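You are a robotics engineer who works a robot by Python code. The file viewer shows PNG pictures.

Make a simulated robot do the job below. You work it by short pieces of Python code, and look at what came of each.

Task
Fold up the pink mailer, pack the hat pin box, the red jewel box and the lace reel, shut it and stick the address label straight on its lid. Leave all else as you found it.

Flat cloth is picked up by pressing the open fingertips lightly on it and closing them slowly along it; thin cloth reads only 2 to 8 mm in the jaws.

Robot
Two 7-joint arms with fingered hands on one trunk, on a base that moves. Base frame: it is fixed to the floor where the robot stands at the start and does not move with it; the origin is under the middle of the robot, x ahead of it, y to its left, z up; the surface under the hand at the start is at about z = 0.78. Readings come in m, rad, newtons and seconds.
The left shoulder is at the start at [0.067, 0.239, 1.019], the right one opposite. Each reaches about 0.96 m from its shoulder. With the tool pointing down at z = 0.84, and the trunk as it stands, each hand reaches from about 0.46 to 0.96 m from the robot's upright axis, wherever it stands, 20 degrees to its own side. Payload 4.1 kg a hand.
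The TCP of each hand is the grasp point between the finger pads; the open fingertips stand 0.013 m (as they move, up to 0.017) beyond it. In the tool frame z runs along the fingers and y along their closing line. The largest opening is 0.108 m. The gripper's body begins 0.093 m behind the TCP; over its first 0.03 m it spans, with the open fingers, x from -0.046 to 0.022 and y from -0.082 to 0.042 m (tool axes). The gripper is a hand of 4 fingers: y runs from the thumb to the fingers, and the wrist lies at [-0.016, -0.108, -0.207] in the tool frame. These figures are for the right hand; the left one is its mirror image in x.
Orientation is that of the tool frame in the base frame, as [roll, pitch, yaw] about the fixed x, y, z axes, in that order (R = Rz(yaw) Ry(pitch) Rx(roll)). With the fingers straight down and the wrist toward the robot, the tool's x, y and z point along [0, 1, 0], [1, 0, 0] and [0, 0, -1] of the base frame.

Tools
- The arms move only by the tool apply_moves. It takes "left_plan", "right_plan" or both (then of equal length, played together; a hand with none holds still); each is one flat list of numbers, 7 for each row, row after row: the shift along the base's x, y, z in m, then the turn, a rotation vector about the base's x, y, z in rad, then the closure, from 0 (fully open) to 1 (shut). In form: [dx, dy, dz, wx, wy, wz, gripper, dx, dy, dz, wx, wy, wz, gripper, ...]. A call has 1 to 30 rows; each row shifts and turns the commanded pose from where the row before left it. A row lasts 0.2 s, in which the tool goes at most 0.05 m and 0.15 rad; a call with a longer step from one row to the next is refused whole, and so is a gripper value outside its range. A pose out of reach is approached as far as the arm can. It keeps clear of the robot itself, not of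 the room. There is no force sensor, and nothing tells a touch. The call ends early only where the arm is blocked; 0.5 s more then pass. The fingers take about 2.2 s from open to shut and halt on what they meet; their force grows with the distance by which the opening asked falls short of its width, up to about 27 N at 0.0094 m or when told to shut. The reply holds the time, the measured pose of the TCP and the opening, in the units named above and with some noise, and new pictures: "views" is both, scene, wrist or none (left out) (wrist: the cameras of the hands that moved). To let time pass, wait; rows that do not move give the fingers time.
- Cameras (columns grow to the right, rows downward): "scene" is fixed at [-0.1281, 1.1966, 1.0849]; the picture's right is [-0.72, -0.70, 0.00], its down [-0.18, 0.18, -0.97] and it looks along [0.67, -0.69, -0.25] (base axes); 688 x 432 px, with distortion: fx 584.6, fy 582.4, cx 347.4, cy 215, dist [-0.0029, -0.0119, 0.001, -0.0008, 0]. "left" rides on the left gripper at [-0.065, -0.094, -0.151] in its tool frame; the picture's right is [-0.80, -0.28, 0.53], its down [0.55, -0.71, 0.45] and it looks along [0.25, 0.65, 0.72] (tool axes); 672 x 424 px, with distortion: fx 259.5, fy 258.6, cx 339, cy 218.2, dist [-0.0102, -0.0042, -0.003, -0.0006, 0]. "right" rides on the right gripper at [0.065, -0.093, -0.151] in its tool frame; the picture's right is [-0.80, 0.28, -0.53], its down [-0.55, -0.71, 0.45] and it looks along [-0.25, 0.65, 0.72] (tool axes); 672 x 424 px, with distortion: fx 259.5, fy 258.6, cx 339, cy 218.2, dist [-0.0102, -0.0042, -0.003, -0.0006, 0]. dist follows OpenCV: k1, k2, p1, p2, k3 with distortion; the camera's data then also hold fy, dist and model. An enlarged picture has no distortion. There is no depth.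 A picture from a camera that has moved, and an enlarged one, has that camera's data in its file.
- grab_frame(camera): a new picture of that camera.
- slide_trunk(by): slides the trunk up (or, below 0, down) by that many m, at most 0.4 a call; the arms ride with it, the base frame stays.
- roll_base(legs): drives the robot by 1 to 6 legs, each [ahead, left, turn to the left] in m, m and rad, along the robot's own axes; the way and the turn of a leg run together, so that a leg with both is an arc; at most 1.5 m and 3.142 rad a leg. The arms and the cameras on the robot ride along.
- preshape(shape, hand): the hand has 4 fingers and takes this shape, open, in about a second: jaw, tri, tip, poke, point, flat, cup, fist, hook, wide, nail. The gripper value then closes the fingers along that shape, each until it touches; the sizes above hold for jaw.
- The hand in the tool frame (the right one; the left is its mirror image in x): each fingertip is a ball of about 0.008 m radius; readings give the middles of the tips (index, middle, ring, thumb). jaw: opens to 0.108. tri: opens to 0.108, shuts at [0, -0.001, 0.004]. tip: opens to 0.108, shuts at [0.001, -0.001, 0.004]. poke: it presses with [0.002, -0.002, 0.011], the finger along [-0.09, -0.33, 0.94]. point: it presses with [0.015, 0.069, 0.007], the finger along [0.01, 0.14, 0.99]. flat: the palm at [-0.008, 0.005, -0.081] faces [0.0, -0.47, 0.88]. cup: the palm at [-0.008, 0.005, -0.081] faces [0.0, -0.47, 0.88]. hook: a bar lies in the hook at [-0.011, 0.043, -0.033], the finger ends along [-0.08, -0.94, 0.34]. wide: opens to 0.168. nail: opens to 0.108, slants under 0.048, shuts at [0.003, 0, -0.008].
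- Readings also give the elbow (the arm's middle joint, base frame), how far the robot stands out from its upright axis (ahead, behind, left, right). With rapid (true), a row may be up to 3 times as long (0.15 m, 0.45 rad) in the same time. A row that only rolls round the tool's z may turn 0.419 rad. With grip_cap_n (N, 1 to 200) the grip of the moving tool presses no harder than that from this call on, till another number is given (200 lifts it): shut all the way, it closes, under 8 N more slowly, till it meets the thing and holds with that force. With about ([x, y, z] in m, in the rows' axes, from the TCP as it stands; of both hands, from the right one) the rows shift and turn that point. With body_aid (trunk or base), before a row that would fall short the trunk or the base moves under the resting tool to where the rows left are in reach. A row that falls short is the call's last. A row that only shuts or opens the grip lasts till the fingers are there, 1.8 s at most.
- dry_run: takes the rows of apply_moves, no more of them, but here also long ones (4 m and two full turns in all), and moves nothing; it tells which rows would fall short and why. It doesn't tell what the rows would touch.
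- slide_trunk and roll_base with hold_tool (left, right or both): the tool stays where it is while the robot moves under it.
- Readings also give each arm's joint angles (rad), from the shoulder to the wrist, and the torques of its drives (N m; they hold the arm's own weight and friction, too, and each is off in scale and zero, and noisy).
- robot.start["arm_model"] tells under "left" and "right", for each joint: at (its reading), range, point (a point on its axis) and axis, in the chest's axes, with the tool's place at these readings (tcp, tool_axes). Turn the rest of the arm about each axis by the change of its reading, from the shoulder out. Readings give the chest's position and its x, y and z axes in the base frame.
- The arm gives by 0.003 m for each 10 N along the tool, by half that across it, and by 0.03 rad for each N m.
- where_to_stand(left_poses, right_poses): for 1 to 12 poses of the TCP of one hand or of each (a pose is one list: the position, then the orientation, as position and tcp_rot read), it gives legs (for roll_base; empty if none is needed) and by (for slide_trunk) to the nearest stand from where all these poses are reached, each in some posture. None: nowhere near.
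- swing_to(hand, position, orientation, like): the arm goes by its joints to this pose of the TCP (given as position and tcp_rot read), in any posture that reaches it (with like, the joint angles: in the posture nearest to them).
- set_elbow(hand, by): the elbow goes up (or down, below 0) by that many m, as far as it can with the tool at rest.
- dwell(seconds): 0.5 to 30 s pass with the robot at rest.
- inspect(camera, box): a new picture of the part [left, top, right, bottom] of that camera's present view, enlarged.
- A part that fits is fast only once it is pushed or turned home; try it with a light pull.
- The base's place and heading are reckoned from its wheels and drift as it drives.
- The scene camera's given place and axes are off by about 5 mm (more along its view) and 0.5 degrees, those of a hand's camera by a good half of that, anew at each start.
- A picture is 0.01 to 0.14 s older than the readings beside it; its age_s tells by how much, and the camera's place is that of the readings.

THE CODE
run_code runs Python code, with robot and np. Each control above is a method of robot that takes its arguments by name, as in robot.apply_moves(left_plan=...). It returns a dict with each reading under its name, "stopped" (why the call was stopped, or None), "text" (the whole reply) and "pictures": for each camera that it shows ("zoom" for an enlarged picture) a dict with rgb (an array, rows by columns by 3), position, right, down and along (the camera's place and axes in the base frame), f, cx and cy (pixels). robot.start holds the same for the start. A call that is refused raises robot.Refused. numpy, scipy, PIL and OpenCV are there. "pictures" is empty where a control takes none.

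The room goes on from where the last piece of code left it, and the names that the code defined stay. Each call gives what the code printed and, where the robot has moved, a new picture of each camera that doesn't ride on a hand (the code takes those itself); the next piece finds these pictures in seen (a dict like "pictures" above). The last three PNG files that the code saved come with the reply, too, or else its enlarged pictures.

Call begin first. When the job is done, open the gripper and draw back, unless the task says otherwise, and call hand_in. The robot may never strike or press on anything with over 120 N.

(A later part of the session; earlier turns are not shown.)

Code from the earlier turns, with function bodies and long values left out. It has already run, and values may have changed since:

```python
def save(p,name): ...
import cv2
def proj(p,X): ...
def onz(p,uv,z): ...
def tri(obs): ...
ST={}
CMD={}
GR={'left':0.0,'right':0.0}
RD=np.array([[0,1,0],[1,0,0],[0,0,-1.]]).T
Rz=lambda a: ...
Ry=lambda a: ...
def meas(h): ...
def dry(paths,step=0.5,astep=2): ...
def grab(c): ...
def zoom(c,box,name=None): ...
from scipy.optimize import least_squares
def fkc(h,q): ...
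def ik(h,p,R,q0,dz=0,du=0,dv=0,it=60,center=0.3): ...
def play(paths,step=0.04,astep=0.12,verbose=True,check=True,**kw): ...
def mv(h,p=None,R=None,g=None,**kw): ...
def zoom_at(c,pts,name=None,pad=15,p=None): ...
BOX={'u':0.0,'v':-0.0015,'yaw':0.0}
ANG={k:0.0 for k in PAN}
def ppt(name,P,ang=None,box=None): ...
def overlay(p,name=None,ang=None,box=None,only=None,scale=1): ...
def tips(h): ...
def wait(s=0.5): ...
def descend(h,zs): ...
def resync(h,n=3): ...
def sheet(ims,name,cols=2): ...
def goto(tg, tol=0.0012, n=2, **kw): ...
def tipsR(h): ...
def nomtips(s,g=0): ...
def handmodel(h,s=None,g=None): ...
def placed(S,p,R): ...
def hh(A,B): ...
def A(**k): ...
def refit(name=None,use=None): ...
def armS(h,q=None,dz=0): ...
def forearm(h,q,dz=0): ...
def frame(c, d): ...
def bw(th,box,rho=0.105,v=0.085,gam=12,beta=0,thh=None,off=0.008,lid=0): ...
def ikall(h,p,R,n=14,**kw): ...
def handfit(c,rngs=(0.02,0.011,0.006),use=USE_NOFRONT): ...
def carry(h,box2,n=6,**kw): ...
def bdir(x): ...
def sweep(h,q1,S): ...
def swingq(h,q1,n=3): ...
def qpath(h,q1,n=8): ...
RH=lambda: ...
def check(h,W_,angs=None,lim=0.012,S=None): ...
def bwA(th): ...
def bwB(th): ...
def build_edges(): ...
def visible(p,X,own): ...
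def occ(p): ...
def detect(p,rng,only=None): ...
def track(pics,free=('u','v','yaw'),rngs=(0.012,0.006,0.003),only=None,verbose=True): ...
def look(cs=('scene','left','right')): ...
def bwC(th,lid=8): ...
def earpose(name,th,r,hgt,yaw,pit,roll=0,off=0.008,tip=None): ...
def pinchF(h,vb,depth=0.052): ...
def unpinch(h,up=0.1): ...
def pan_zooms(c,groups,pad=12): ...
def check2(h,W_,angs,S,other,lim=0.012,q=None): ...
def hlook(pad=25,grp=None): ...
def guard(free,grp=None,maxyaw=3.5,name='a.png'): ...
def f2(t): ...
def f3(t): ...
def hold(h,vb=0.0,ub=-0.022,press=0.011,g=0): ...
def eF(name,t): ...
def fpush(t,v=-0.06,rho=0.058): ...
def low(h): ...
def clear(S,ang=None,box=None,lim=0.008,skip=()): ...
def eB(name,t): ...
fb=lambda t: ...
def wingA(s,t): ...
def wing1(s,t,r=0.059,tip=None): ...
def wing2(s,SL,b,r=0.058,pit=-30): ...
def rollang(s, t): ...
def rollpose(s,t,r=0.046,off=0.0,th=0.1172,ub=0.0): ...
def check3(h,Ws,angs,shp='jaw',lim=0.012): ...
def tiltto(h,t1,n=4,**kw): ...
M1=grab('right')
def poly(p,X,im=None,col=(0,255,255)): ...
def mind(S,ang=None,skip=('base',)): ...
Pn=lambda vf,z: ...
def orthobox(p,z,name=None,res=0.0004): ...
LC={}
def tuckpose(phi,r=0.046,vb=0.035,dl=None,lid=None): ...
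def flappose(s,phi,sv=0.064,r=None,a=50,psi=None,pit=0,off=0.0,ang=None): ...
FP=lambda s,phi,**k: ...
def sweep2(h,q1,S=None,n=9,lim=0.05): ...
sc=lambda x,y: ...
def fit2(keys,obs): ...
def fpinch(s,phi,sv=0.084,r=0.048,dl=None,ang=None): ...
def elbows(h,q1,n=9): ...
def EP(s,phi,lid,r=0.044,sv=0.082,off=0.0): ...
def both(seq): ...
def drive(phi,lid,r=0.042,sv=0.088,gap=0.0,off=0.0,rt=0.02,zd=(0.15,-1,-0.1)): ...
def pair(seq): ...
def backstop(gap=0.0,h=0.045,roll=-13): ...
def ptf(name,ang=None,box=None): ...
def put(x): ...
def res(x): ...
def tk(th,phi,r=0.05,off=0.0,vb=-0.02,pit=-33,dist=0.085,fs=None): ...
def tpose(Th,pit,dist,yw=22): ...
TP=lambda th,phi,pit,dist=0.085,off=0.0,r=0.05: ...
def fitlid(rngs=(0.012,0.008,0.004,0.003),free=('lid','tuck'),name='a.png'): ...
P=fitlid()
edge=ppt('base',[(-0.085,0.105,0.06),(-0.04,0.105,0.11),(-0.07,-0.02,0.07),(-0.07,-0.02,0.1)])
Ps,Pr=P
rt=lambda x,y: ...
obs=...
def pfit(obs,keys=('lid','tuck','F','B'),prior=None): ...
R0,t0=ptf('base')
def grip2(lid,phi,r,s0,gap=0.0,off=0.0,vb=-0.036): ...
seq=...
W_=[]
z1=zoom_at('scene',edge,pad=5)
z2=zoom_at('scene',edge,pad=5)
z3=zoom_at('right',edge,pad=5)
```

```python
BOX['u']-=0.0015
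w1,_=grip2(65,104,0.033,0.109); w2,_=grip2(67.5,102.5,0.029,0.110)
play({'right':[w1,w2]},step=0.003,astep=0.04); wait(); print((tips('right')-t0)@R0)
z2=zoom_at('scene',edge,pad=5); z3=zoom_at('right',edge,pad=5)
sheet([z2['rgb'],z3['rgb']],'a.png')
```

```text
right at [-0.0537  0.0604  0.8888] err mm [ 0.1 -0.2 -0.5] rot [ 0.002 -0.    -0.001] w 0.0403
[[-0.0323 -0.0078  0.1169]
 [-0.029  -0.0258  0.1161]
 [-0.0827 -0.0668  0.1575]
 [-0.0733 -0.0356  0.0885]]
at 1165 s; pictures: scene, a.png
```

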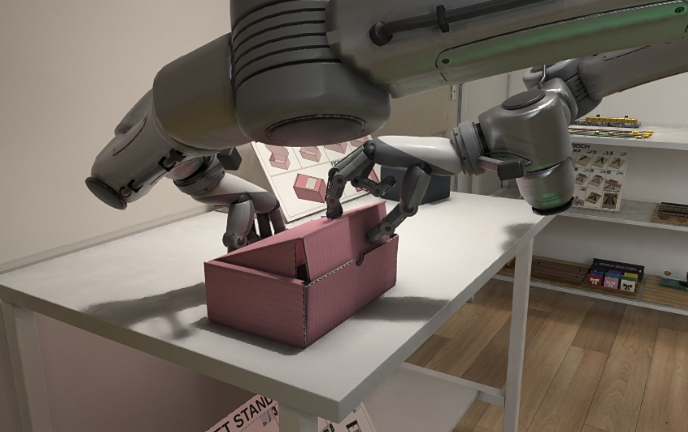

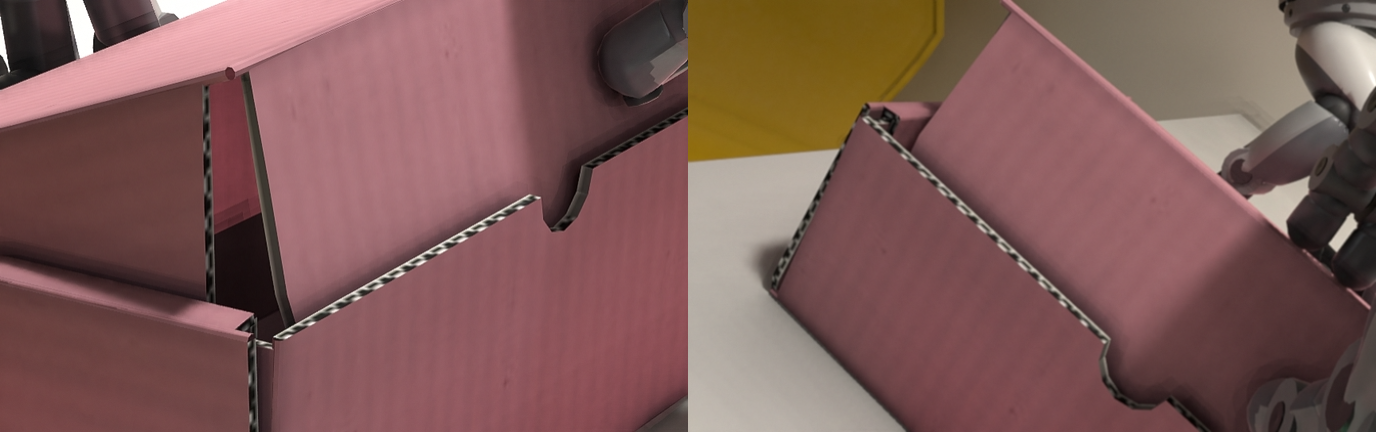

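```python
BOX['u']-=0.001
def press(lid,s0,pit,g,vb=-0.01,off=0.0,yw=22):
    F=ppt('lid',[(0.1428+s0,vb,-0.011-off)],A(lid=lid))[0]; R=Rz(BOX['yaw']+yw)@Ry(pit)@RD
    return F-R@nomtips('tri',g)[0],R,g
Rl,tl=ptf('lid',A(lid=68)); print((tips('right')[0]-tl)@Rl-[0.1428,0,0],GR['right'])
W_=[press(68.5,0.109,-30,0.55),press(70,0.109,-26,0.45),press(73,0.11,-22,0.36),press(77,0.11,-18,0.3),press(81,0.11,-14,0.3),press(85,0.11,-12,0.3),press(87.7,0.11,-10,0.3)]
play({'right':W_},step=0.004,astep=0.05); wait(); print((tips('right')-t0)@R0)
z2=zoom_at('scene',ppt('base',[(-0.11,0.11,0),(0.08,0.11,0),(0.08,-0.11,0.1),(-0.11,-0.11,0),(-0.09,0.11,0.1)]),pad=5); z3=grab('right')
sheet([z2['rgb'],z3['rgb']],'a.png')
```

```text
[ 0.1069 -0.0078 -0.0128] 0.6327246799488009
right at [-0.0827  0.0518  0.8595] err mm [0.6 0.7 0.2] rot [ 0.    -0.003 -0.005] w 0.0757
[[-0.0452 -0.0097  0.0784]
 [-0.0392 -0.0265  0.0796]
 [-0.09   -0.0657  0.1342]
 [-0.1231 -0.0558  0.0647]]
at 1171 s; pictures: scene, a.png
```

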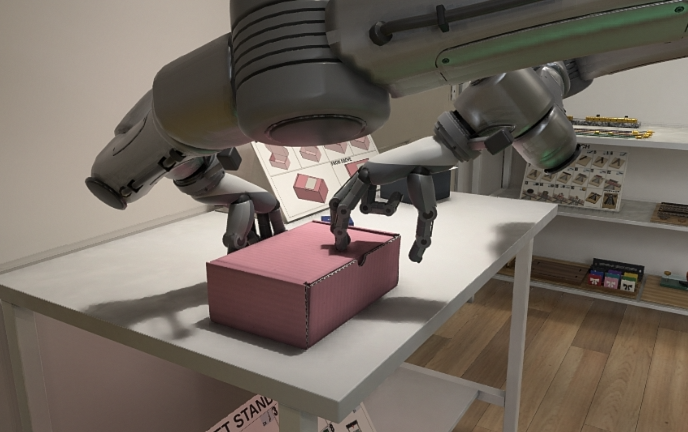

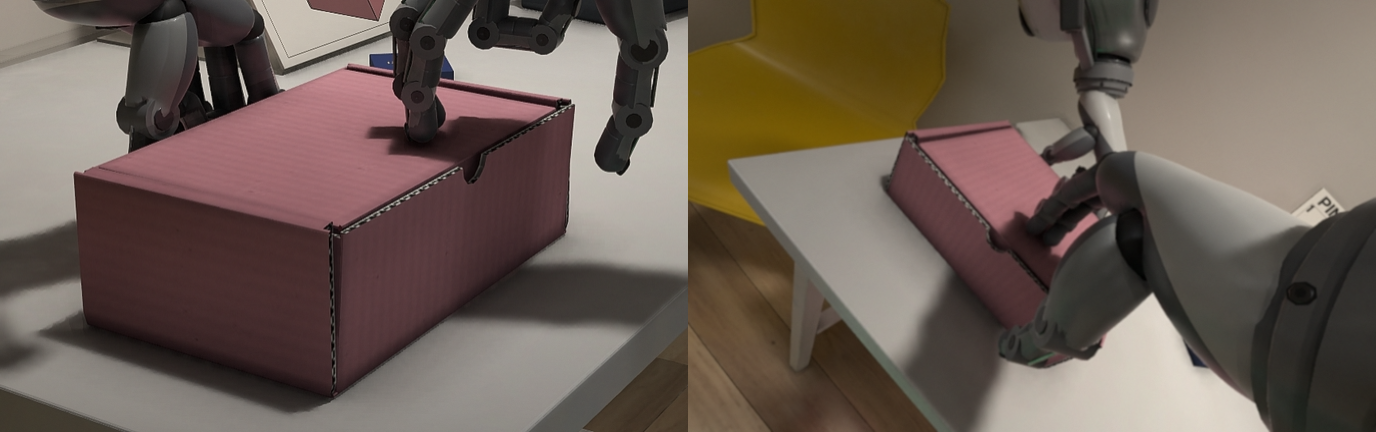

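```python
z=CMD['right'][0][2]
descend('right',[z-0.002,z-0.004]); wait(5); print((tips('right')-t0)@R0)
boxv=ppt('base',[(-0.09,0.11,0),(0.08,0.11,0),(0.08,-0.11,0.1),(-0.09,-0.11,0),(-0.09,0.11,0.1)])
z1=zoom_at('scene',boxv,pad=5)
descend('right',[z,z+0.005,z+0.012,z+0.025]); mv('right',CMD['right'][0]+[-0.01,-0.02,0.04]); wait(3)
z2=zoom_at('scene',boxv,pad=5); z3=grab('right')
cor=ppt('base',[(-0.08,0.11,0.055),(-0.04,0.11,0.09),(-0.075,0.0,0.07)])
sheet([z1['rgb'],z2['rgb'],z3['rgb'],zoom_at('scene',cor,pad=5)['rgb']],'a.png')
```

```text
0.8573 meas 0.8579 tips z [0.8601 0.8619 0.9161 0.8466] tq [18.25, 4.12, 7.78, 3.03, -1.42, 0.03, -0.08]
0.8553 meas 0.8580 tips z [0.8604 0.8622 0.9161 0.8465] tq [16.62, 4.34, 6.87, 2.29, -1.01, -0.1, -0.04]
[[-0.0461 -0.0102  0.076 ]
 [-0.0388 -0.0263  0.0777]
 [-0.0916 -0.0661  0.1315]
 [-0.1241 -0.0561  0.0617]]
0.8593 meas 0.8589 tips z [0.8611 0.863  0.917  0.8476] tq [19.07, 5.19, 9.07, 3.3, -1.62, 0.01, -0.07]
0.8643 meas 0.8634 tips z [0.8656 0.8675 0.9215 0.8521] tq [19.19, 4.94, 9.26, 3.36, -1.67, -0.09, -0.09]
0.8713 meas 0.8708 tips z [0.8729 0.8748 0.929  0.8596] tq [19.13, 5.37, 8.86, 3.27, -1.75, -0.03, -0.03]
0.8843 meas 0.8836 tips z [0.8857 0.8876 0.9418 0.8724] tq [18.96, 4.0, 8.72, 2.8, -1.66, -0.05, -0.07]
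right at [-0.0925  0.0309  0.9215] err mm [ 0.8 -0.1 -2.8] rot [ 0.003  0.    -0.002] w 0.0765
at 1184 s; pictures: scene, a.png
```

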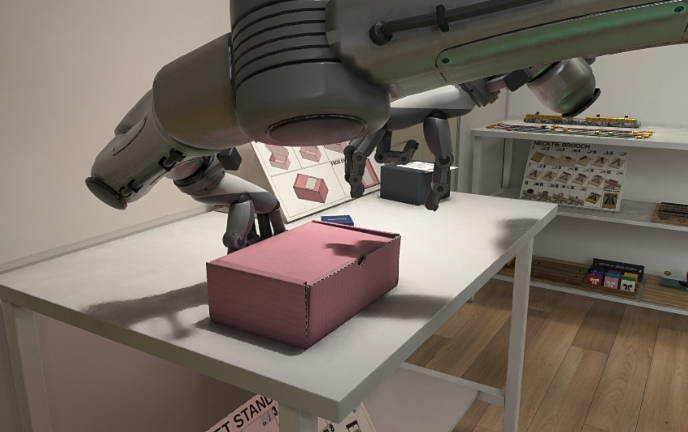

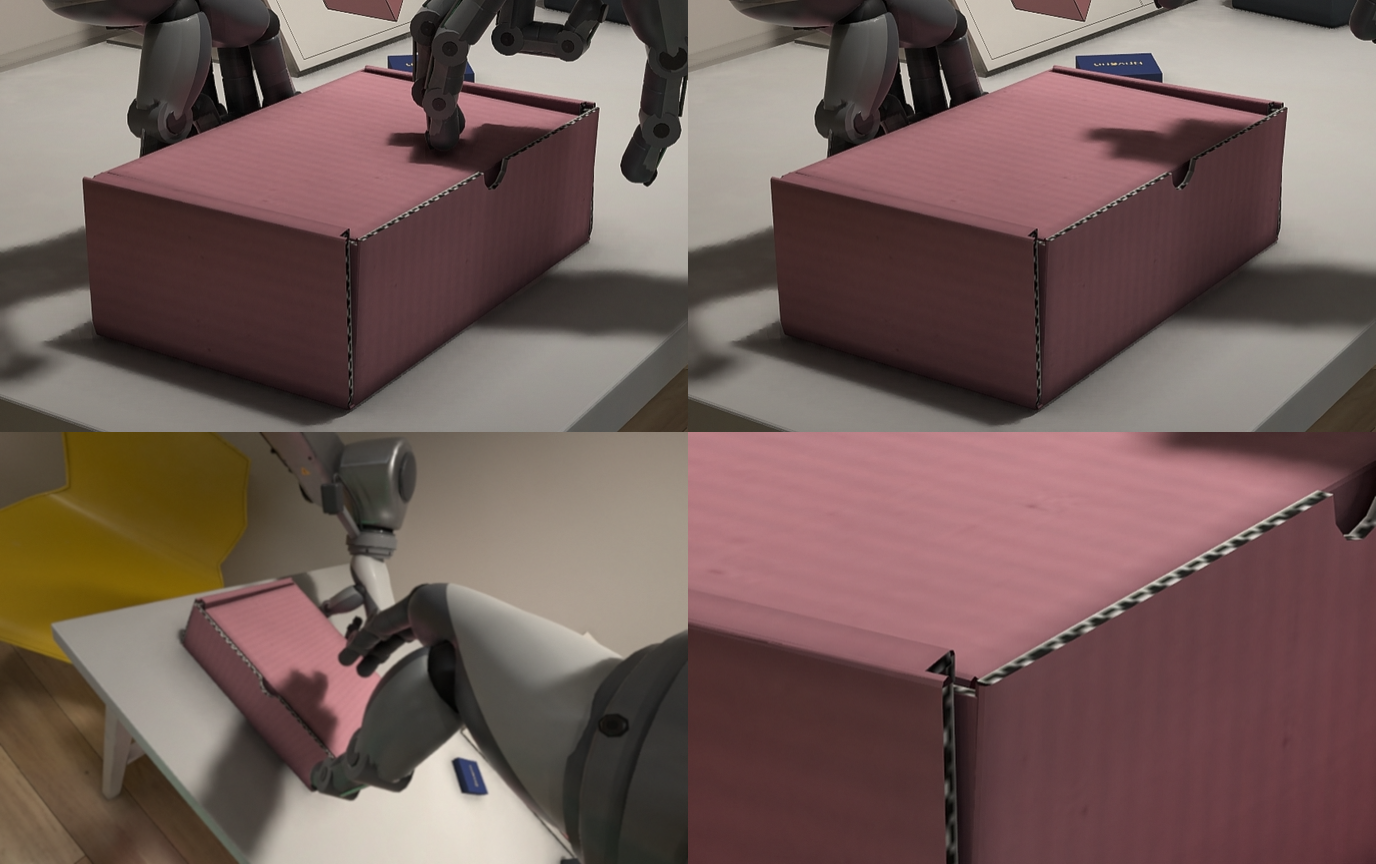

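```python
Hm=cv2.getPerspectiveTransform(np.float32([(245,126),(533,228),(449,378),(168,296)]),np.float32([(0.072,0.1085),(0.072,-0.1085),(-0.072,-0.1085),(-0.072,0.1085)]))
lab=cv2.perspectiveTransform(np.float32([[(365,187),(462,221),(395,346),(300,317),(317,337)]]),Hm)[0]; print(lab,lab[:4].mean(0))
p,R=CMD['left']
play({'left':[(p+[0.015,0,0],None,None),(p+[0.015,0,0.10],None,None),([0.04,0.13,1.0],Rz(-75)@RD,None)]},step=0.025); low('left')
mv('right',[-0.03,-0.02,0.98],Rz(30)@Ry(-5)@RD); wait()
ANG.update(lid=89.5,B=92,tuck=90,flL=90,flR=90,F=86.5); BOX['u']-=0.002
bv=ppt('base',[(-0.08,0.115,0),(0.08,0.115,0.08),(0.08,-0.115,0.08),(-0.08,-0.115,0),(-0.08,0.115,0.08),(-0.08,-0.115,0.08)])
QL=zoom_at('left',bv,pad=8); QR=zoom_at('right',bv,pad=8); QS=zoom_at('scene',bv,pad=8)
save(QL,'a.png'); save(QR,'b.png'); save(QS,'c.png')
```

```text
[[ 0.0586  0.0174]
 [ 0.0584 -0.0574]
 [-0.0583 -0.0574]
 [-0.0577  0.0174]
 [-0.0699 -0.0007]] [ 0.0003 -0.02  ]
left at [0.0398 0.1299 0.9985] err mm [-0.2 -0.1 -1.5] rot [ 0.002 -0.001  0.   ] w 0.1031
left elbow [-0.2352  0.4492  1.2232] lowest arm part over table 1.117 [1.529, 1.012, -1.52, 1.346, -0.869, 0.948, 2.243]
right at [-0.0299 -0.0178  0.9796] err mm [ 0.1  2.2 -0.4] rot [ 0.    -0.003  0.003] w 0.0765
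at 1188 s; pictures: scene, a.png, b.png, c.png
```

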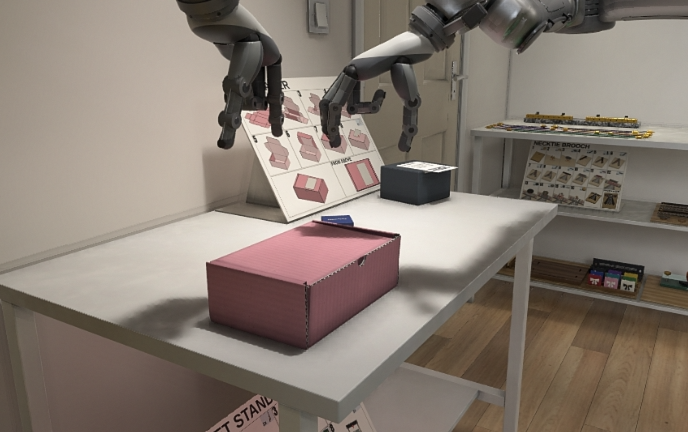

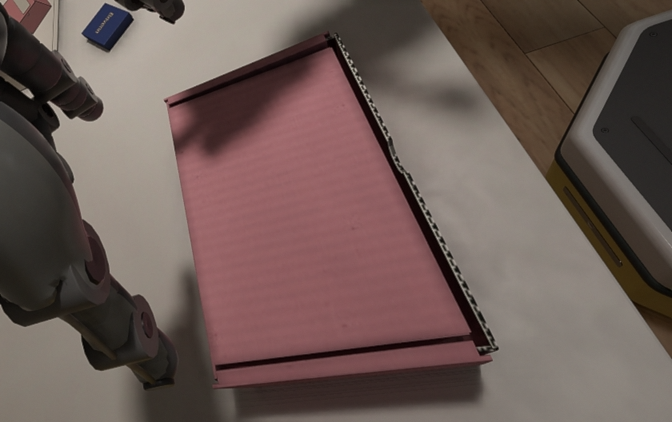

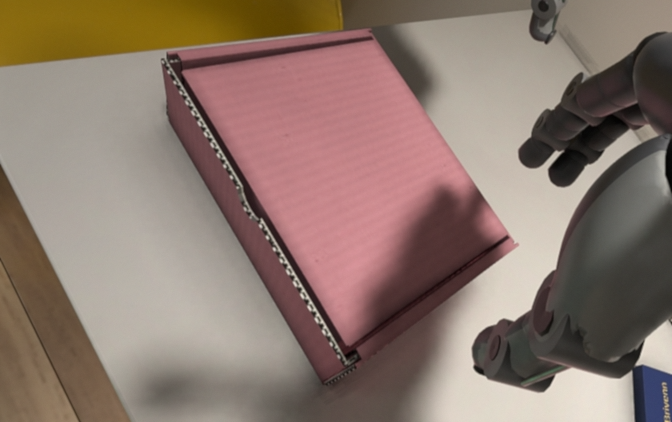

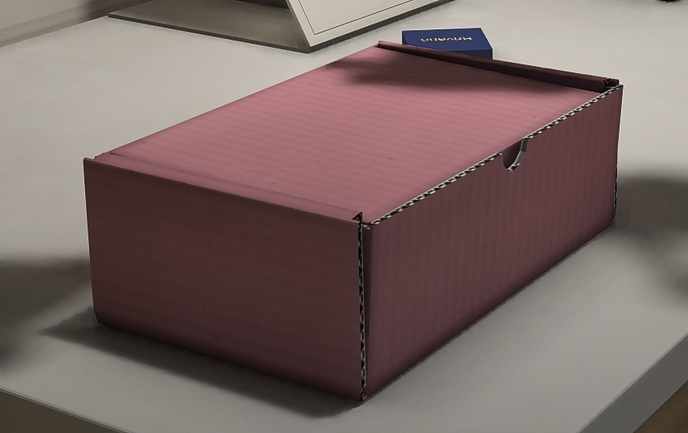

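```python
pts={'lid FL':[(QL,(471,333)),(QR,(182,70))],'lid FR':[(QL,(333,47)),(QR,(346,346))],'lid BL':[(QL,(216,364)),(QR,(371,40))],'lid BR':[(QL,(168,107)),(QR,(509,236))],
'F TL':[(QL,(498,349)),(QR,(162,61)),(QS,(372,225))],'F TR':[(QL,(337,33)),(QR,(346,366)),(QS,(623,87))],'SL back':[(QL,(214,388)),(QS,(83,158))],'SR back':[(QL,(164,100)),(QR,(518,244))]}
C_={}
for k,o in pts.items(): X,r=tri(o); C_[k]=X; print(k,X,r)
cen=np.mean([C_[k] for k in ('lid FL','lid FR','lid BL','lid BR')],0)
dv=(C_['lid FL']-C_['lid FR']+C_['lid BL']-C_['lid BR']); print('centre',cen,'yaw',np.degrees(np.arctan2(-dv[0],dv[1])),np.degrees(np.arctan2(-(C_['F TL']-C_['F TR'])[0],(C_['F TL']-C_['F TR'])[1])))
LN=(LC['NL']+LC['NR'])/2; print(LN)
S=handmodel('right','tri',0.7); qc=np.array(ST['right_joint angles'])
for pit in (-55,-62,-68,-75):
    R=Rz(-12.2)@Ry(pit)@RD; p=LN+Rz(-12.2)@[0.007,0,0]-R@[0,-0.002,0.003]
    for q,m,el in ikall('right',p,R)[:2]:
        X=np.vstack([placed(S,p,R),forearm('right',q)]); print(pit,q,'m%.2f'%m,el,clear(X,lim=0.04))
```

```text
lid FL [-0.0735  0.1828  0.8533] [array([-1.9, -0.5]), array([-1.5, -0.3])]
lid FR [-0.0729 -0.0101  0.8525] [array([-1.6, -0.2]), array([-2.2,  0.4])]
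lid BL [0.0577 0.184  0.8565] [array([-0.2, -0.1]), array([-0.2, -0. ])]
lid BR [ 0.0624 -0.0118  0.856 ] [array([-1.2, -0.5]), array([-1.5,  0.3])]
F TL [-0.0807  0.1902  0.855 ] [array([-2.3, -1.6]), array([-1.7, -0.9]), array([-0.4,  0.7])]
F TR [-0.079  -0.019   0.8549] [array([-1.7, -0.1]), array([-3. ,  1.4]), array([-1. , -0.4])]
SL back [0.0617 0.1967 0.8574] [array([-0.9,  1.1]), array([2. , 0.4])]
SR back [ 0.0652 -0.0207  0.856 ] [array([-1.4, -0.5]), array([-1.7,  0.3])]
centre [-0.0066  0.0862  0.8546] yaw 0.7938192362800964 0.47488246235115705
[ 0.0552 -0.5042  0.8555]
-55 [ 0.0843  0.5816 -0.0017  1.5477 -0.8946 -0.2345  1.4633] m0.97 [-0.4967 -0.4555  0.8311] ['table~forearm -4', '!disp~index tip 13', '!label~thumb tip 9']
-55 [ 0.1084  0.9107 -0.3194  1.5239 -1.1197 -0.4613  2.0614] m0.94 [-0.4936 -0.5414  0.9094] ['table~forearm 7', '!disp~index tip 13', '!label~thumb tip 9']
-62 [ 0.1349  0.2772  0.2488  1.5449 -0.587  -0.0135  0.823 ] m0.68 [-0.477  -0.3561  0.7886] ['table~forearm -14', '!disp~index tip 15', '!label~thumb tip 10']
-62 [ 0.1554  0.2407  0.3671  1.4717 -1.1305  0.1197  1.3178] m0.64 [-0.47   -0.3456  0.7872] ['table~forearm -31', '!disp~index tip 15', '!label~thumb tip 10']
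-68 [ 0.2167  1.0972 -0.5659  1.7928  2.0715  0.8633 -1.0591] m0.72 [-0.4691 -0.5758  0.9694] ['table~forearm 8', '!disp~index tip 16', '!label~thumb tip 11']
-68 [ 0.1383  0.2134  0.2802  1.6627  0.2841 -0.0135 -0.11  ] m0.61 [-0.4761 -0.3334  0.7827] ['table~forearm 8', '!disp~index tip 16', '!label~thumb tip 11']
-75 [ 0.198   1.0158 -0.5644  1.7248  1.8363  0.9135 -0.9341] m0.79 [-0.4706 -0.5596  0.9418] ['table~forearm -20', '!disp~thumb tip 16', '!label~thumb tip 12']
-75 [ 0.1222  0.2523  0.2254  1.6042  0.4337  0.1873 -0.2237] m0.65 [-0.4819 -0.3466  0.7848] ['table~forearm -20', '!disp~thumb tip 16', '!label~thumb tip 12']
at 1188 s; pictures: none, as the robot has not moved
```

```python
BOX.update(u=-0.0060,v=0.0862,yaw=0.65)
def family(h,p,R,q0,n=25,step=0.12):
    out=[]
    for sg in (1,-1):
        q=ik(h,p,R,q0,center=0)[0]
        for i in range(n):
            P_,T,pts,axs=fkc(h,q); J=np.vstack([np.cross(axs,P_-pts).T,0.3*axs.T]); nv=np.linalg.svd(J)[2][-1]
            if i==0: prev=nv*sg*np.sign(nv[2] or 1)
            nv=nv*np.sign(nv@prev); prev=nv
            q,e,m,el=ik(h,p,R,q+step*nv,center=0,it=12)
            if e>0.002 or m<0.03: break
            out.append((el[2],q.copy(),m,el))
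    return sorted(out,key=lambda o:o[0])
def tabclear(X): return (np.linalg.norm(np.maximum(np.c_[-0.154-X[:,0],X[:,1]-0.256,X[:,2]-0.780],0),axis=1)-X[:,3]).min()
for pit in (-55,-60,-65,-70):
    R=Rz(-12.2)@Ry(pit)@RD; p=LN+Rz(-12.2)@[0.012,0,0]-R@[0,-0.002,0.003]
    fam=family('right',p,R,[0.9,1.4,-1.1,2.0,-0.8,-1.0,2.2])
    print('pit',pit,'hand %.3f'%tabclear(placed(S,p,R)))
    for z,q,m,el in fam[::4]: print('   ',el,q,'m%.2f'%m,'fa %.3f'%tabclear(forearm('right',q)))
```

```text
pit -55 hand 0.050
    [-0.4819 -0.405   0.8061] [ 0.1206  0.4243  0.1056  1.6107 -0.4281 -0.2346  0.8221] m0.83 fa 0.014
    [-0.488  -0.4318  0.8185] [ 0.1058  0.5066  0.0488  1.5595 -0.7086 -0.2167  1.1942] m0.91 fa -0.001
    [-0.4931 -0.4653  0.8385] [ 0.0943  0.6152 -0.0269  1.5223 -0.9659 -0.2416  1.5723] m0.99 fa -0.005
    [-0.4939 -0.5142  0.8793] [ 0.099   0.7952 -0.1929  1.5067 -1.1152 -0.3598  1.9255] m1.01 fa 0.001
    [-0.4806 -0.5613  0.9406] [ 0.1617  1.0128 -0.4636  1.5112 -1.1079 -0.5503  2.1809] m0.82 fa 0.011
    [-0.4552 -0.588   1.0023] [ 0.3024  1.1902 -0.789   1.5252 -1.0425 -0.7322  2.3647] m0.64 fa 0.020
    [-0.4256 -0.5967  1.0541] [ 0.508   1.3024 -1.1444  1.5414 -0.9717 -0.8817  2.5075] m0.49 fa 0.028
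    [-0.3882 -0.5922  1.1051] [ 0.8125  1.358  -1.6039  1.5575 -0.8888 -1.0327  2.6563] m0.35 fa 0.038
    [-0.3566 -0.5796  1.1398] [ 1.0633  1.3447 -1.9731  1.566  -0.8169 -1.1421  2.7722] m0.23 fa 0.045
    [-0.3207 -0.5573  1.1717] [ 1.2965  1.2782 -2.3372  1.5736 -0.7248 -1.2537  2.9038] m0.10 fa 0.055
pit -60 hand 0.046
    [-0.495  -0.4451  0.8248] [ 0.0905  0.5302  0.2355  1.4848 -2.1671  0.004   2.6602] m0.34 fa 0.018
    [-0.4947 -0.4464  0.8257] [ 0.0908  0.537   0.2017  1.4673 -1.9971 -0.0326  2.4999] m0.50 fa 0.008
    [-0.496  -0.4602  0.8343] [ 0.0868  0.5876  0.1045  1.4512 -1.7404 -0.1245  2.304 ] m0.70 fa -0.003
    [-0.4958 -0.5103  0.875 ] [ 0.0925  0.777  -0.1476  1.4493 -1.4846 -0.3485  2.2669] m0.74 fa -0.005
    [-0.4811 -0.5562  0.9328] [ 0.1568  0.9878 -0.448   1.459  -1.3178 -0.5812  2.3574] m0.64 fa -0.000
    [-0.4549 -0.5827  0.9909] [ 0.293   1.158  -0.78    1.4751 -1.1839 -0.7837  2.4673] m0.53 fa 0.006
    [-0.4243 -0.5923  1.0409] [ 0.4906  1.268  -1.1364  1.4927 -1.0738 -0.9492  2.5736] m0.43 fa 0.013
    [-0.3851 -0.5885  1.0912] [ 0.7846  1.3236 -1.596   1.5112 -0.9561 -1.1171  2.6994] m0.30 fa 0.021
    [-0.352  -0.5759  1.1254] [ 1.0273  1.3102 -1.9649  1.5221 -0.8601 -1.2376  2.8046] m0.20 fa 0.028
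    [-0.315  -0.5534  1.1563] [ 1.2522  1.244  -2.3275  1.5331 -0.7443 -1.3577  2.9282] m0.07 fa 0.037
pit -65 hand 0.025
    [-0.4995 -0.4577  0.8319] [ 0.0787  0.5717  0.1953  1.4705 -2.4028 -0.1197  2.9416] m0.06 fa 0.018
    [-0.4989 -0.477   0.8458] [ 0.0801  0.6445  0.0651  1.4258 -2.0554 -0.2363  2.678 ] m0.32 fa 0.000
    [-0.4946 -0.5124  0.8773] [ 0.0962  0.785  -0.1533  1.4056 -1.738  -0.4177  2.526 ] m0.48 fa -0.009
    [-0.4794 -0.5509  0.926 ] [ 0.1595  0.9645 -0.4423  1.407  -1.494  -0.6365  2.507 ] m0.49 fa -0.011
    [-0.4534 -0.5764  0.9791] [ 0.2884  1.1226 -0.7717  1.4201 -1.3109 -0.8427  2.5575] m0.44 fa -0.007
    [-0.4223 -0.5868  1.0268] [ 0.4759  1.2295 -1.1263  1.4372 -1.1673 -1.0175  2.6321] m0.37 fa -0.003
    [-0.3817 -0.5838  1.0762] [ 0.7572  1.2854 -1.5845  1.4568 -1.0169 -1.1986  2.7372] m0.26 fa 0.004
    [-0.3475 -0.5714  1.1098] [ 0.9904  1.2727 -1.9521  1.4699 -0.8978 -1.3283  2.8329] m0.17 fa 0.011
    [-0.3099 -0.5489  1.1396] [ 1.2063  1.208  -2.3125  1.4839 -0.7595 -1.455   2.9498] m0.05 fa 0.019
pit -70 hand 0.005
    [-0.4981 -0.4706  0.8412] [ 0.082   0.6209  0.0982  1.4026 -2.3233 -0.3084  2.9185] m0.08 fa -0.003
    [-0.4936 -0.5016  0.8673] [ 0.0969  0.7422 -0.1002  1.3648 -1.989  -0.461   2.7263] m0.28 fa -0.015
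    [-0.4806 -0.5368  0.9075] [ 0.1472  0.899  -0.3671  1.3516 -1.7013 -0.6566  2.6362] m0.37 fa -0.021
    [-0.4572 -0.5643  0.9554] [ 0.254   1.0524 -0.6829  1.3566 -1.4727 -0.861   2.6311] m0.37 fa -0.021
    [-0.4271 -0.5785  1.0019] [ 0.4185  1.1674 -1.0294  1.3706 -1.2917 -1.0461  2.6723] m0.33 fa -0.018
    [-0.3861 -0.5795  1.0519] [ 0.6786  1.239  -1.483   1.3906 -1.1059 -1.2427  2.754 ] m0.25 fa -0.013
    [-0.3516 -0.5696  1.0858] [ 0.9015  1.2394 -1.8494  1.4055 -0.9658 -1.3818  2.8369] m0.17 fa -0.007
    [-0.3147 -0.5501  1.1155] [ 1.1135  1.1896 -2.2101  1.4215 -0.8118 -1.5142  2.9412] m0.06 fa -0.002
at 1188 s; pictures: none, as the robot has not moved
```

```python
def tabclear(X):
    return (np.linalg.norm(np.maximum(np.c_[-0.154-X[:,0],X[:,1]-0.256,-0.62-X[:,1],X[:,2]-0.780],0),axis=1)-X[:,3]).min()
print('table right edge',onz(M1,[(378*672/688,360*424/432),(368*672/688,428*424/432)],0.78))
S9=handmodel('right','tri',0.97)
for yr in (0,20,35):
    for nm,Rl_,pp_,pits in (('pick',Rz(-12.2),LN+Rz(-12.2)@[0.012,0,0],(-60,-68,-76)),('place',Rz(BOX['yaw'])@Ry(16),ppt('base',[(-0.0415,-0.02,0.101)])[0],(-90,))):
        for pit in pits:
            R=Rl_@Rz(yr)@Ry(pit)@RD; p=pp_-R@[0,-0.002,0.003]; X=placed(S9,p,R)
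            for q0 in ([0.9,1.0,-1.1,2.0,-0.8,-1.0,2.2],[0.5,1.0,-0.8,1.9,2.2,1.0,-0.9]):
                fam=family('right',p,R,q0,n=16,step=0.15)
                if not fam: print(yr,nm,pit,'none'); continue
                b=max(fam,key=lambda o:min(tabclear(forearm('right',o[1]))*10,o[2])); 
                print(yr,nm,pit,'hand %.3f'%tabclear(X),'best',b[1],'m%.2f'%b[2],'elz %.2f fa %.3f'%(b[0],tabclear(forearm('right',b[1]))),clear(X,lim=0.004) if nm=='place' else '')
```

```text
table right edge [[ 0.0051 -0.6248  0.78  ]
 [-0.0716 -0.6372  0.78  ]]
0 pick -60 hand 0.046 best [ 0.9288  1.3218 -1.8143  1.5179 -0.9008 -1.1888  2.7601] m0.24 elz 1.11 fa 0.025 
0 pick -60 hand 0.046 best [ 0.1018  0.9329 -0.1654  1.7989  2.4372  0.5293 -1.5562] m0.43 elz 0.92 fa 0.039 
0 pick -68 hand 0.013 best [ 1.1441  1.2003 -2.2404  1.4471 -0.7953 -1.4876  2.9403] m0.06 elz 1.12 fa 0.006 
0 pick -68 hand 0.013 best [ 0.067   0.5051  0.2754  1.6843  2.6424  0.0561 -2.1705] m0.22 elz 0.82 fa 0.007 
0 pick -76 hand -0.020 best [ 1.0117  1.157  -2.0934  1.3339 -0.8762 -1.5776  2.9395] m0.06 elz 1.09 fa -0.026 
0 pick -76 hand -0.020 best [ 0.0787  0.7088 -0.1638  1.6948  1.5772  0.5513 -0.9719] m0.82 elz 0.86 fa -0.026 
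0 place -90 hand 0.070 best [ 0.561   0.2173 -1.2674  1.5595 -1.3732 -1.3896  1.7214] m0.62 elz 0.83 fa 0.057 []
0 place -90 hand 0.070 best [ 0.3647  0.1563 -1.0191  1.965   1.7497  1.1563 -1.8652] m0.55 elz 0.80 fa 0.088 []
20 pick -60 none
20 pick -60 hand 0.045 best [ 0.0774  0.8959  0.0286  1.6185  2.4455 -0.0863 -1.5375] m0.42 elz 0.91 fa 0.039 
20 pick -68 none
20 pick -68 hand 0.013 best [ 0.266   1.188  -0.723   1.6275  1.5631  0.7134 -0.3937] m0.89 elz 1.00 fa 0.006 
20 pick -76 none
20 pick -76 hand -0.020 best [ 0.4344  1.2033 -1.0488  1.5336  1.5594  1.0402 -0.3058] m0.97 elz 1.01 fa -0.026 
20 place -90 hand 0.059 best [ 0.3982  0.317  -1.0356  1.6417 -1.5938 -0.8784  2.0329] m0.72 elz 0.81 fa 0.033 []
20 place -90 hand 0.059 best [ 0.1198  0.1181 -0.6976  2.0391  1.8401  0.4691 -1.769 ] m0.47 elz 0.77 fa 0.070 []
35 pick -60 none
35 pick -60 hand 0.045 best [ 0.9576  1.3566 -1.8154  1.496   1.5512  1.0416  0.0562] m0.75 elz 1.13 fa 0.038 
35 pick -68 none
35 pick -68 hand 0.012 best [ 0.9128  1.2868 -1.8199  1.4104  1.5546  1.2243  0.0648] m0.75 elz 1.10 fa 0.006 
35 pick -76 none
35 pick -76 hand -0.021 best [ 0.8763  1.2033 -1.8275  1.3017  1.5677  1.4     0.085 ] m0.61 elz 1.07 fa -0.027 
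35 place -90 hand 0.041 best [ 0.1822  0.2111 -0.5546  1.7025 -2.4976 -0.2658  2.9164] m0.09 elz 0.78 fa -0.002 []
35 place -90 hand 0.041 best [ 0.1099  0.1536 -0.5522  2.0119  1.9968  0.1287 -1.6759] m0.50 elz 0.77 fa 0.041 []
at 1188 s; pictures: none, as the robot has not moved
```

```python
RP=Rz(-12.2)@Ry(-60)@RD; ax=Rz(-12.2)@[1,0,0]
PC=np.array([-0.001,-0.001,0.003]); PP_=LN+ax*0.013+[0,0,0.001]-RP@PC
mv('left',[0.0,0.25,1.05],Rz(-60)@RD,verbose=False)
mv('right',[-0.01,-0.36,1.04],Rz(0)@Ry(-25)@RD,g=0.68); low('right')
q1,e,m,el=ik('right',PP_-ax*0.06+[0,0.03,0.13],RP,[0.4,1.2,-0.7,2.0,2.2,0.8,-1.2],center=0.03); print(q1,e,m,el)
sweep2('right',q1,lim=0.08); elbows('right',q1)
```

```text
right at [-0.0103 -0.36    1.0418] err mm [-0.3 -0.   1.8] rot [ 0.003 -0.003 -0.001] w 0.0331
right elbow [-0.4481 -0.6088  1.2189] lowest arm part over table 1.117 [1.045, 1.676, -1.203, 2.335, 0.41, -0.873, 1.539]
[ 0.3892  1.5309 -0.6182  2.2299  2.7267  1.0638 -1.2897] 1.537747526648308e-16 0.1356418166811344 [-0.4732 -0.6231  1.126 ]
0.0 [-0.0135 -0.3623  1.0438] minz 1.023 camera~index 504 []
0.12 [-0.0361 -0.3215  1.0016] minz 0.984 index~index 484 []
0.25 [-0.055  -0.2809  0.9885] minz 0.970 index~index 444 []
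0.38 [-0.0611 -0.2505  0.9993] minz 0.977 index~index 415 []
0.5 [-0.0502 -0.2406  1.024 ] minz 0.997 index tip~index 406 []
0.62 [-0.0252 -0.2593  1.0482] minz 1.012 index tip~index 425 []
0.75 [ 0.0036 -0.3086  1.0564] minz 0.986 index tip~index 476 []
0.88 [ 0.0201 -0.3818  1.037 ] minz 0.965 camera~index 548 []
1.0 [ 0.0074 -0.4628  0.9889] minz 0.949 camera~index 561 []
0.0 [-0.4468 -0.6105  1.218 ]; 0.12 [-0.4455 -0.6119  1.2073]; 0.25 [-0.4454 -0.6135  1.1961]; 0.38 [-0.4466 -0.6151  1.1845]; 0.5 [-0.4492 -0.6168  1.1727]; 0.62 [-0.4531 -0.6185  1.1608]; 0.75 [-0.4584 -0.6201  1.1489]; 0.88 [-0.4651 -0.6217  1.1373]; 1.0 [-0.4732 -0.6231  1.126 ];
at 1192 s; pictures: scene
```

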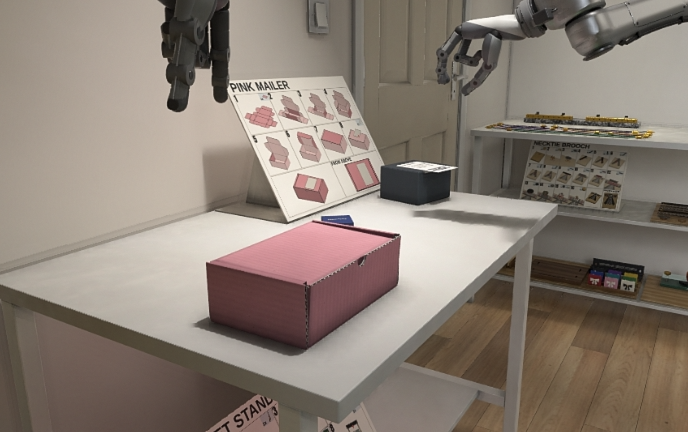

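```python
swingq('right',q1,n=3); resync('right',n=1)
print(meas('right'),ST['right_joint angles'],ST['right_grip_width']); low('right')
```

```text
right swung [-0.0618 -0.26    0.9938] [0.798, 1.635, -0.981, 2.304, 1.204, -0.222, 0.574] None
right swung [-0.0158 -0.2703  1.0557] [0.565, 1.569, -0.778, 2.267, 1.941, 0.417, -0.346] None
right swung [ 0.0064 -0.4621  0.9983] [0.375, 1.545, -0.602, 2.241, 2.726, 1.066, -1.276] None
(array([ 0.0056, -0.4618,  0.9967]), array([[ 0.214 ,  0.4855,  0.8476],
       [ 0.9768, -0.1064, -0.1857],
       [-0.    ,  0.8677, -0.4971]])) [0.374, 1.545, -0.604, 2.241, 2.724, 1.066, -1.278] 0.0337
right elbow [-0.479  -0.621   1.1381] lowest arm part over table 0.968 [0.374, 1.545, -0.604, 2.241, 2.724, 1.066, -1.278]
at 1197 s; pictures: scene
```

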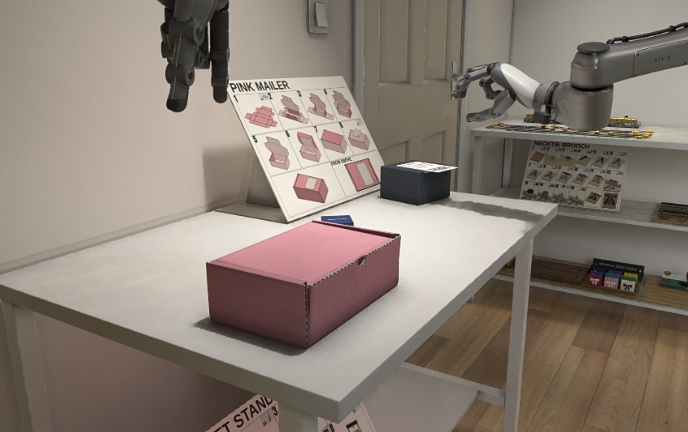

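```python
g=grab('right'); FR_=LC['NR']+ax*0.115; LQ=np.array([LC['NL'],LC['NR'],FR_,LC['FL']])
z=zoom_at('right',LQ,pad=40,p=g)
s=zoom_at('scene',LQ,pad=40)
s2=zoom('scene',[330,130,400,200])
sheet([poly(g,LQ),poly(z,LQ),poly(s,LQ),s2['rgb']],'a.png')
print(tipsR('right'))
W_=[(PP_-ax*0.06+[0,0,0.06],RP),(PP_-ax*0.06,RP),(PP_-ax*0.03,RP),(PP_,RP)]
check('right',W_)
q=np.array(ST['right_joint angles'])
for p,R in W_:
    q,e,m,el=ik('right',p,R,q,center=0.0,it=30); X=np.vstack([placed(handmodel('right'),p,R),forearm('right',q)]); print(q,tabclear(X))
print(dry({'right':[(p,R,None) for p,R in W_]}))
```

```text
[[ 0.0106  0.0252  0.0044]
 [-0.0089  0.0245  0.0036]
 [-0.0276 -0.0084 -0.0599]
 [-0.0023 -0.0251  0.0025]]
0 [ 0.0074 -0.4928  0.9189] e0.000 m0.37 [] camera~index tip 601
1 [ 0.0074 -0.4928  0.8589] e0.000 m0.50 [] camera~index tip 617
2 [ 0.0367 -0.4991  0.8589] e0.000 m0.51 ['!label~middle tip 14'] camera~index tip 615
3 [ 0.066  -0.5055  0.8589] e0.000 m0.50 ['!disp~middle tip 15', '!label~thumb 10'] camera~index tip 614
[ 0.2758  1.4331 -0.6609  2.1061  2.4946  1.01   -1.1672] 0.10789343325545031
[ 0.2345  1.3142 -0.7054  2.0115  2.3391  0.9988 -1.1203] 0.047893433255450264
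[ 0.2957  1.2765 -0.7112  1.9231  2.3528  0.9399 -1.1248] 0.04762534153959497
[ 0.3565  1.2364 -0.7187  1.8293  2.3595  0.8808 -1.1262] 0.039452968668645394
every row is in reach
at 1197 s; pictures: scene, a.png
```

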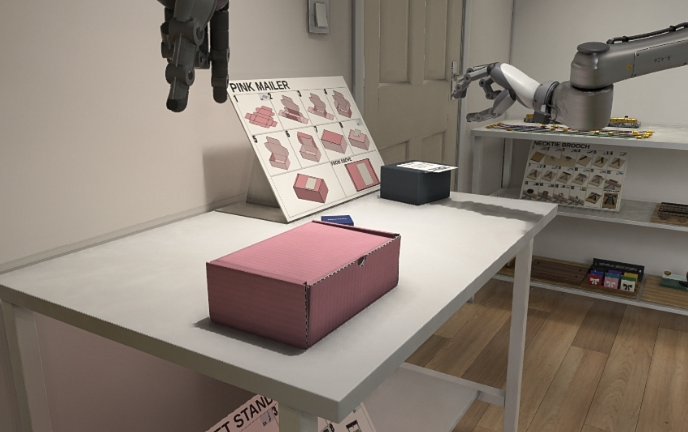

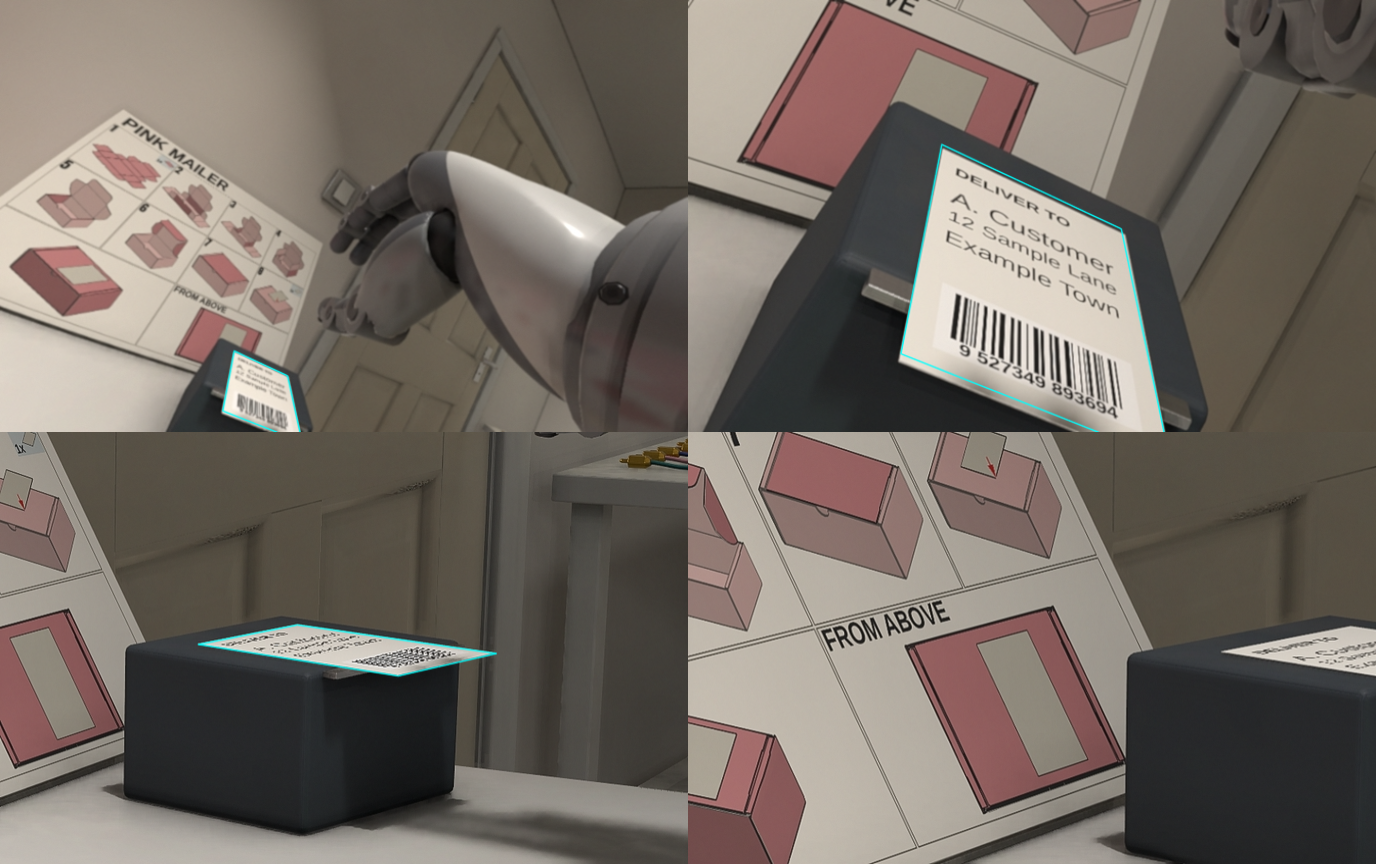

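```python
play({'right':[(PP_-ax*0.06+[0,0,0.06],RP,0.68)]},step=0.03); low('right')
goto({'right':(PP_-ax*0.05,RP)},step=0.02); low('right')
g=grab('right'); z=zoom_at('right',np.vstack([LQ,tips('right')[[0,1,3]]]),pad=25,p=g)
s=zoom_at('scene',np.vstack([LQ,tips('right')[[0,1,3]]]),pad=25)
sheet([poly(g,LQ),poly(z,LQ),poly(s,LQ),z['rgb']],'a.png'); print(tips('right'))
LZ1=z
```

```text
right at [ 0.0088 -0.4902  0.9195] err mm [1.4 2.6 0.6] rot [-0.001  0.004  0.002] w 0.0337
right elbow [-0.4842 -0.6178  1.091 ] lowest arm part over table 0.892 [0.272, 1.438, -0.66, 2.108, 2.494, 1.009, -1.162]
right at [ 0.0176 -0.4939  0.8589] err [0.4 1.  0. ]
right elbow [-0.4754 -0.6058  1.0381] lowest arm part over table 0.832 [0.248, 1.307, -0.703, 1.984, 2.342, 0.976, -1.114]
[[ 0.0359 -0.487   0.8784]
 [ 0.0308 -0.5058  0.8783]
 [-0.0429 -0.5092  0.8818]
 [ 0.0068 -0.494   0.836 ]]
at 1203 s; pictures: scene, a.png
```

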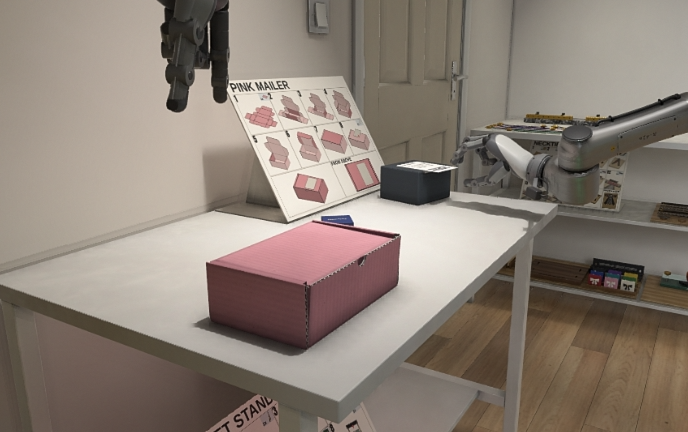

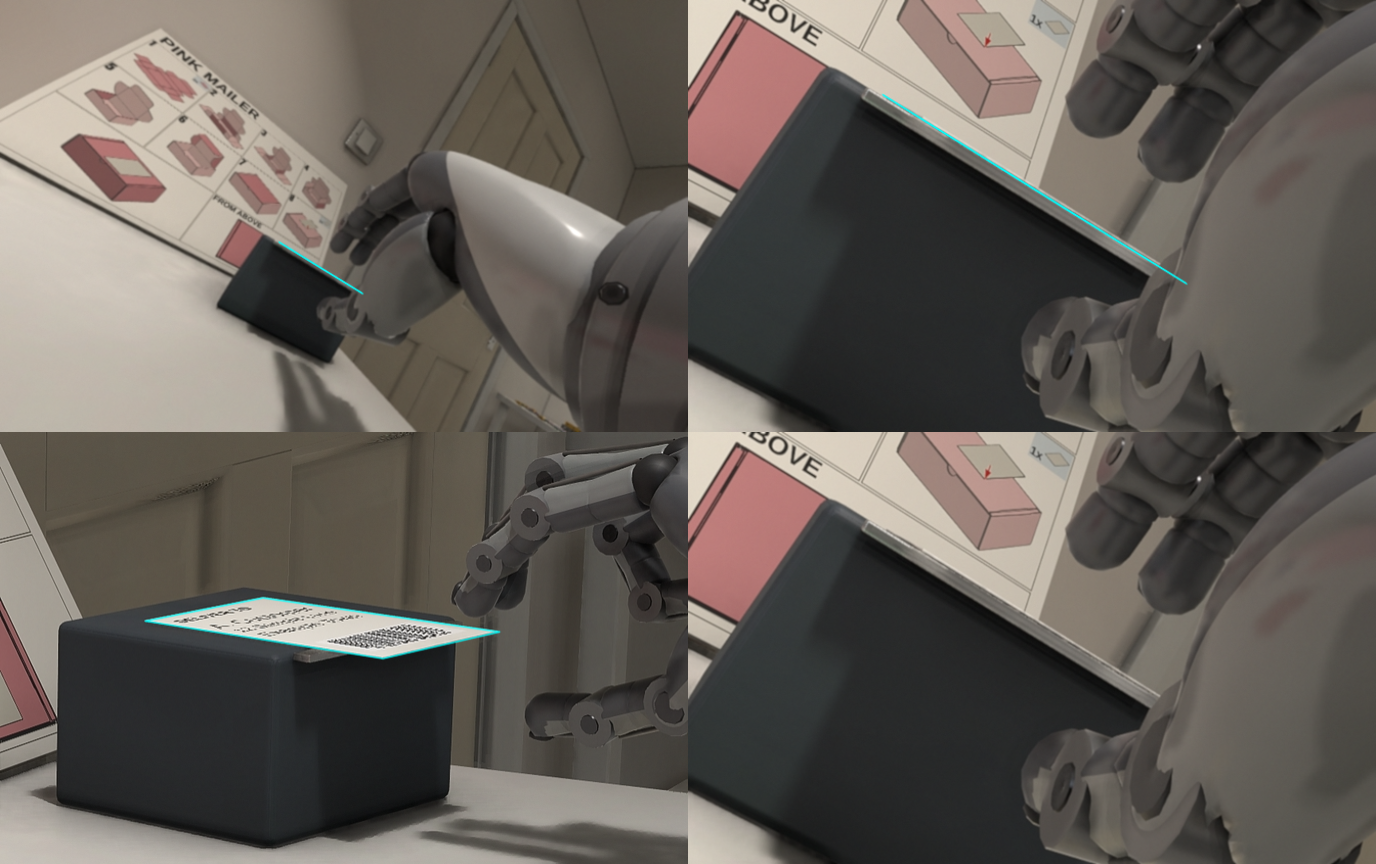

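```python
goto({'right':(PP_+ax*0.001,RP)},step=0.012); low('right')
def lview(name='a.png',Q=None):
    Q=LQ if Q is None else Q
    g=grab('right'); T=tips('right')[[0,1,3]]; z=zoom_at('right',np.vstack([Q,T]),pad=25,p=g)
    s=zoom_at('scene',np.vstack([Q,T]),pad=25)
    sheet([poly(g,Q),z['rgb'],poly(s,Q),s['rgb']],name); return g,z,s
_=lview(); print(tips('right'), (tips('right')-LN)@ax)
```

```text
right at [ 0.0663 -0.5059  0.858 ] err [-0.7 -0.2 -0.9]
right elbow [-0.4479 -0.5936  1.0234] lowest arm part over table 0.819 [0.349, 1.241, -0.712, 1.829, 2.354, 0.874, -1.119]
[[ 0.0847 -0.4989  0.8775]
 [ 0.0796 -0.5178  0.8774]
 [ 0.0058 -0.5211  0.8809]
 [ 0.0556 -0.506   0.8351]] [ 0.0277  0.0267 -0.0446  0.0008]
at 1204 s; pictures: scene, a.png
```

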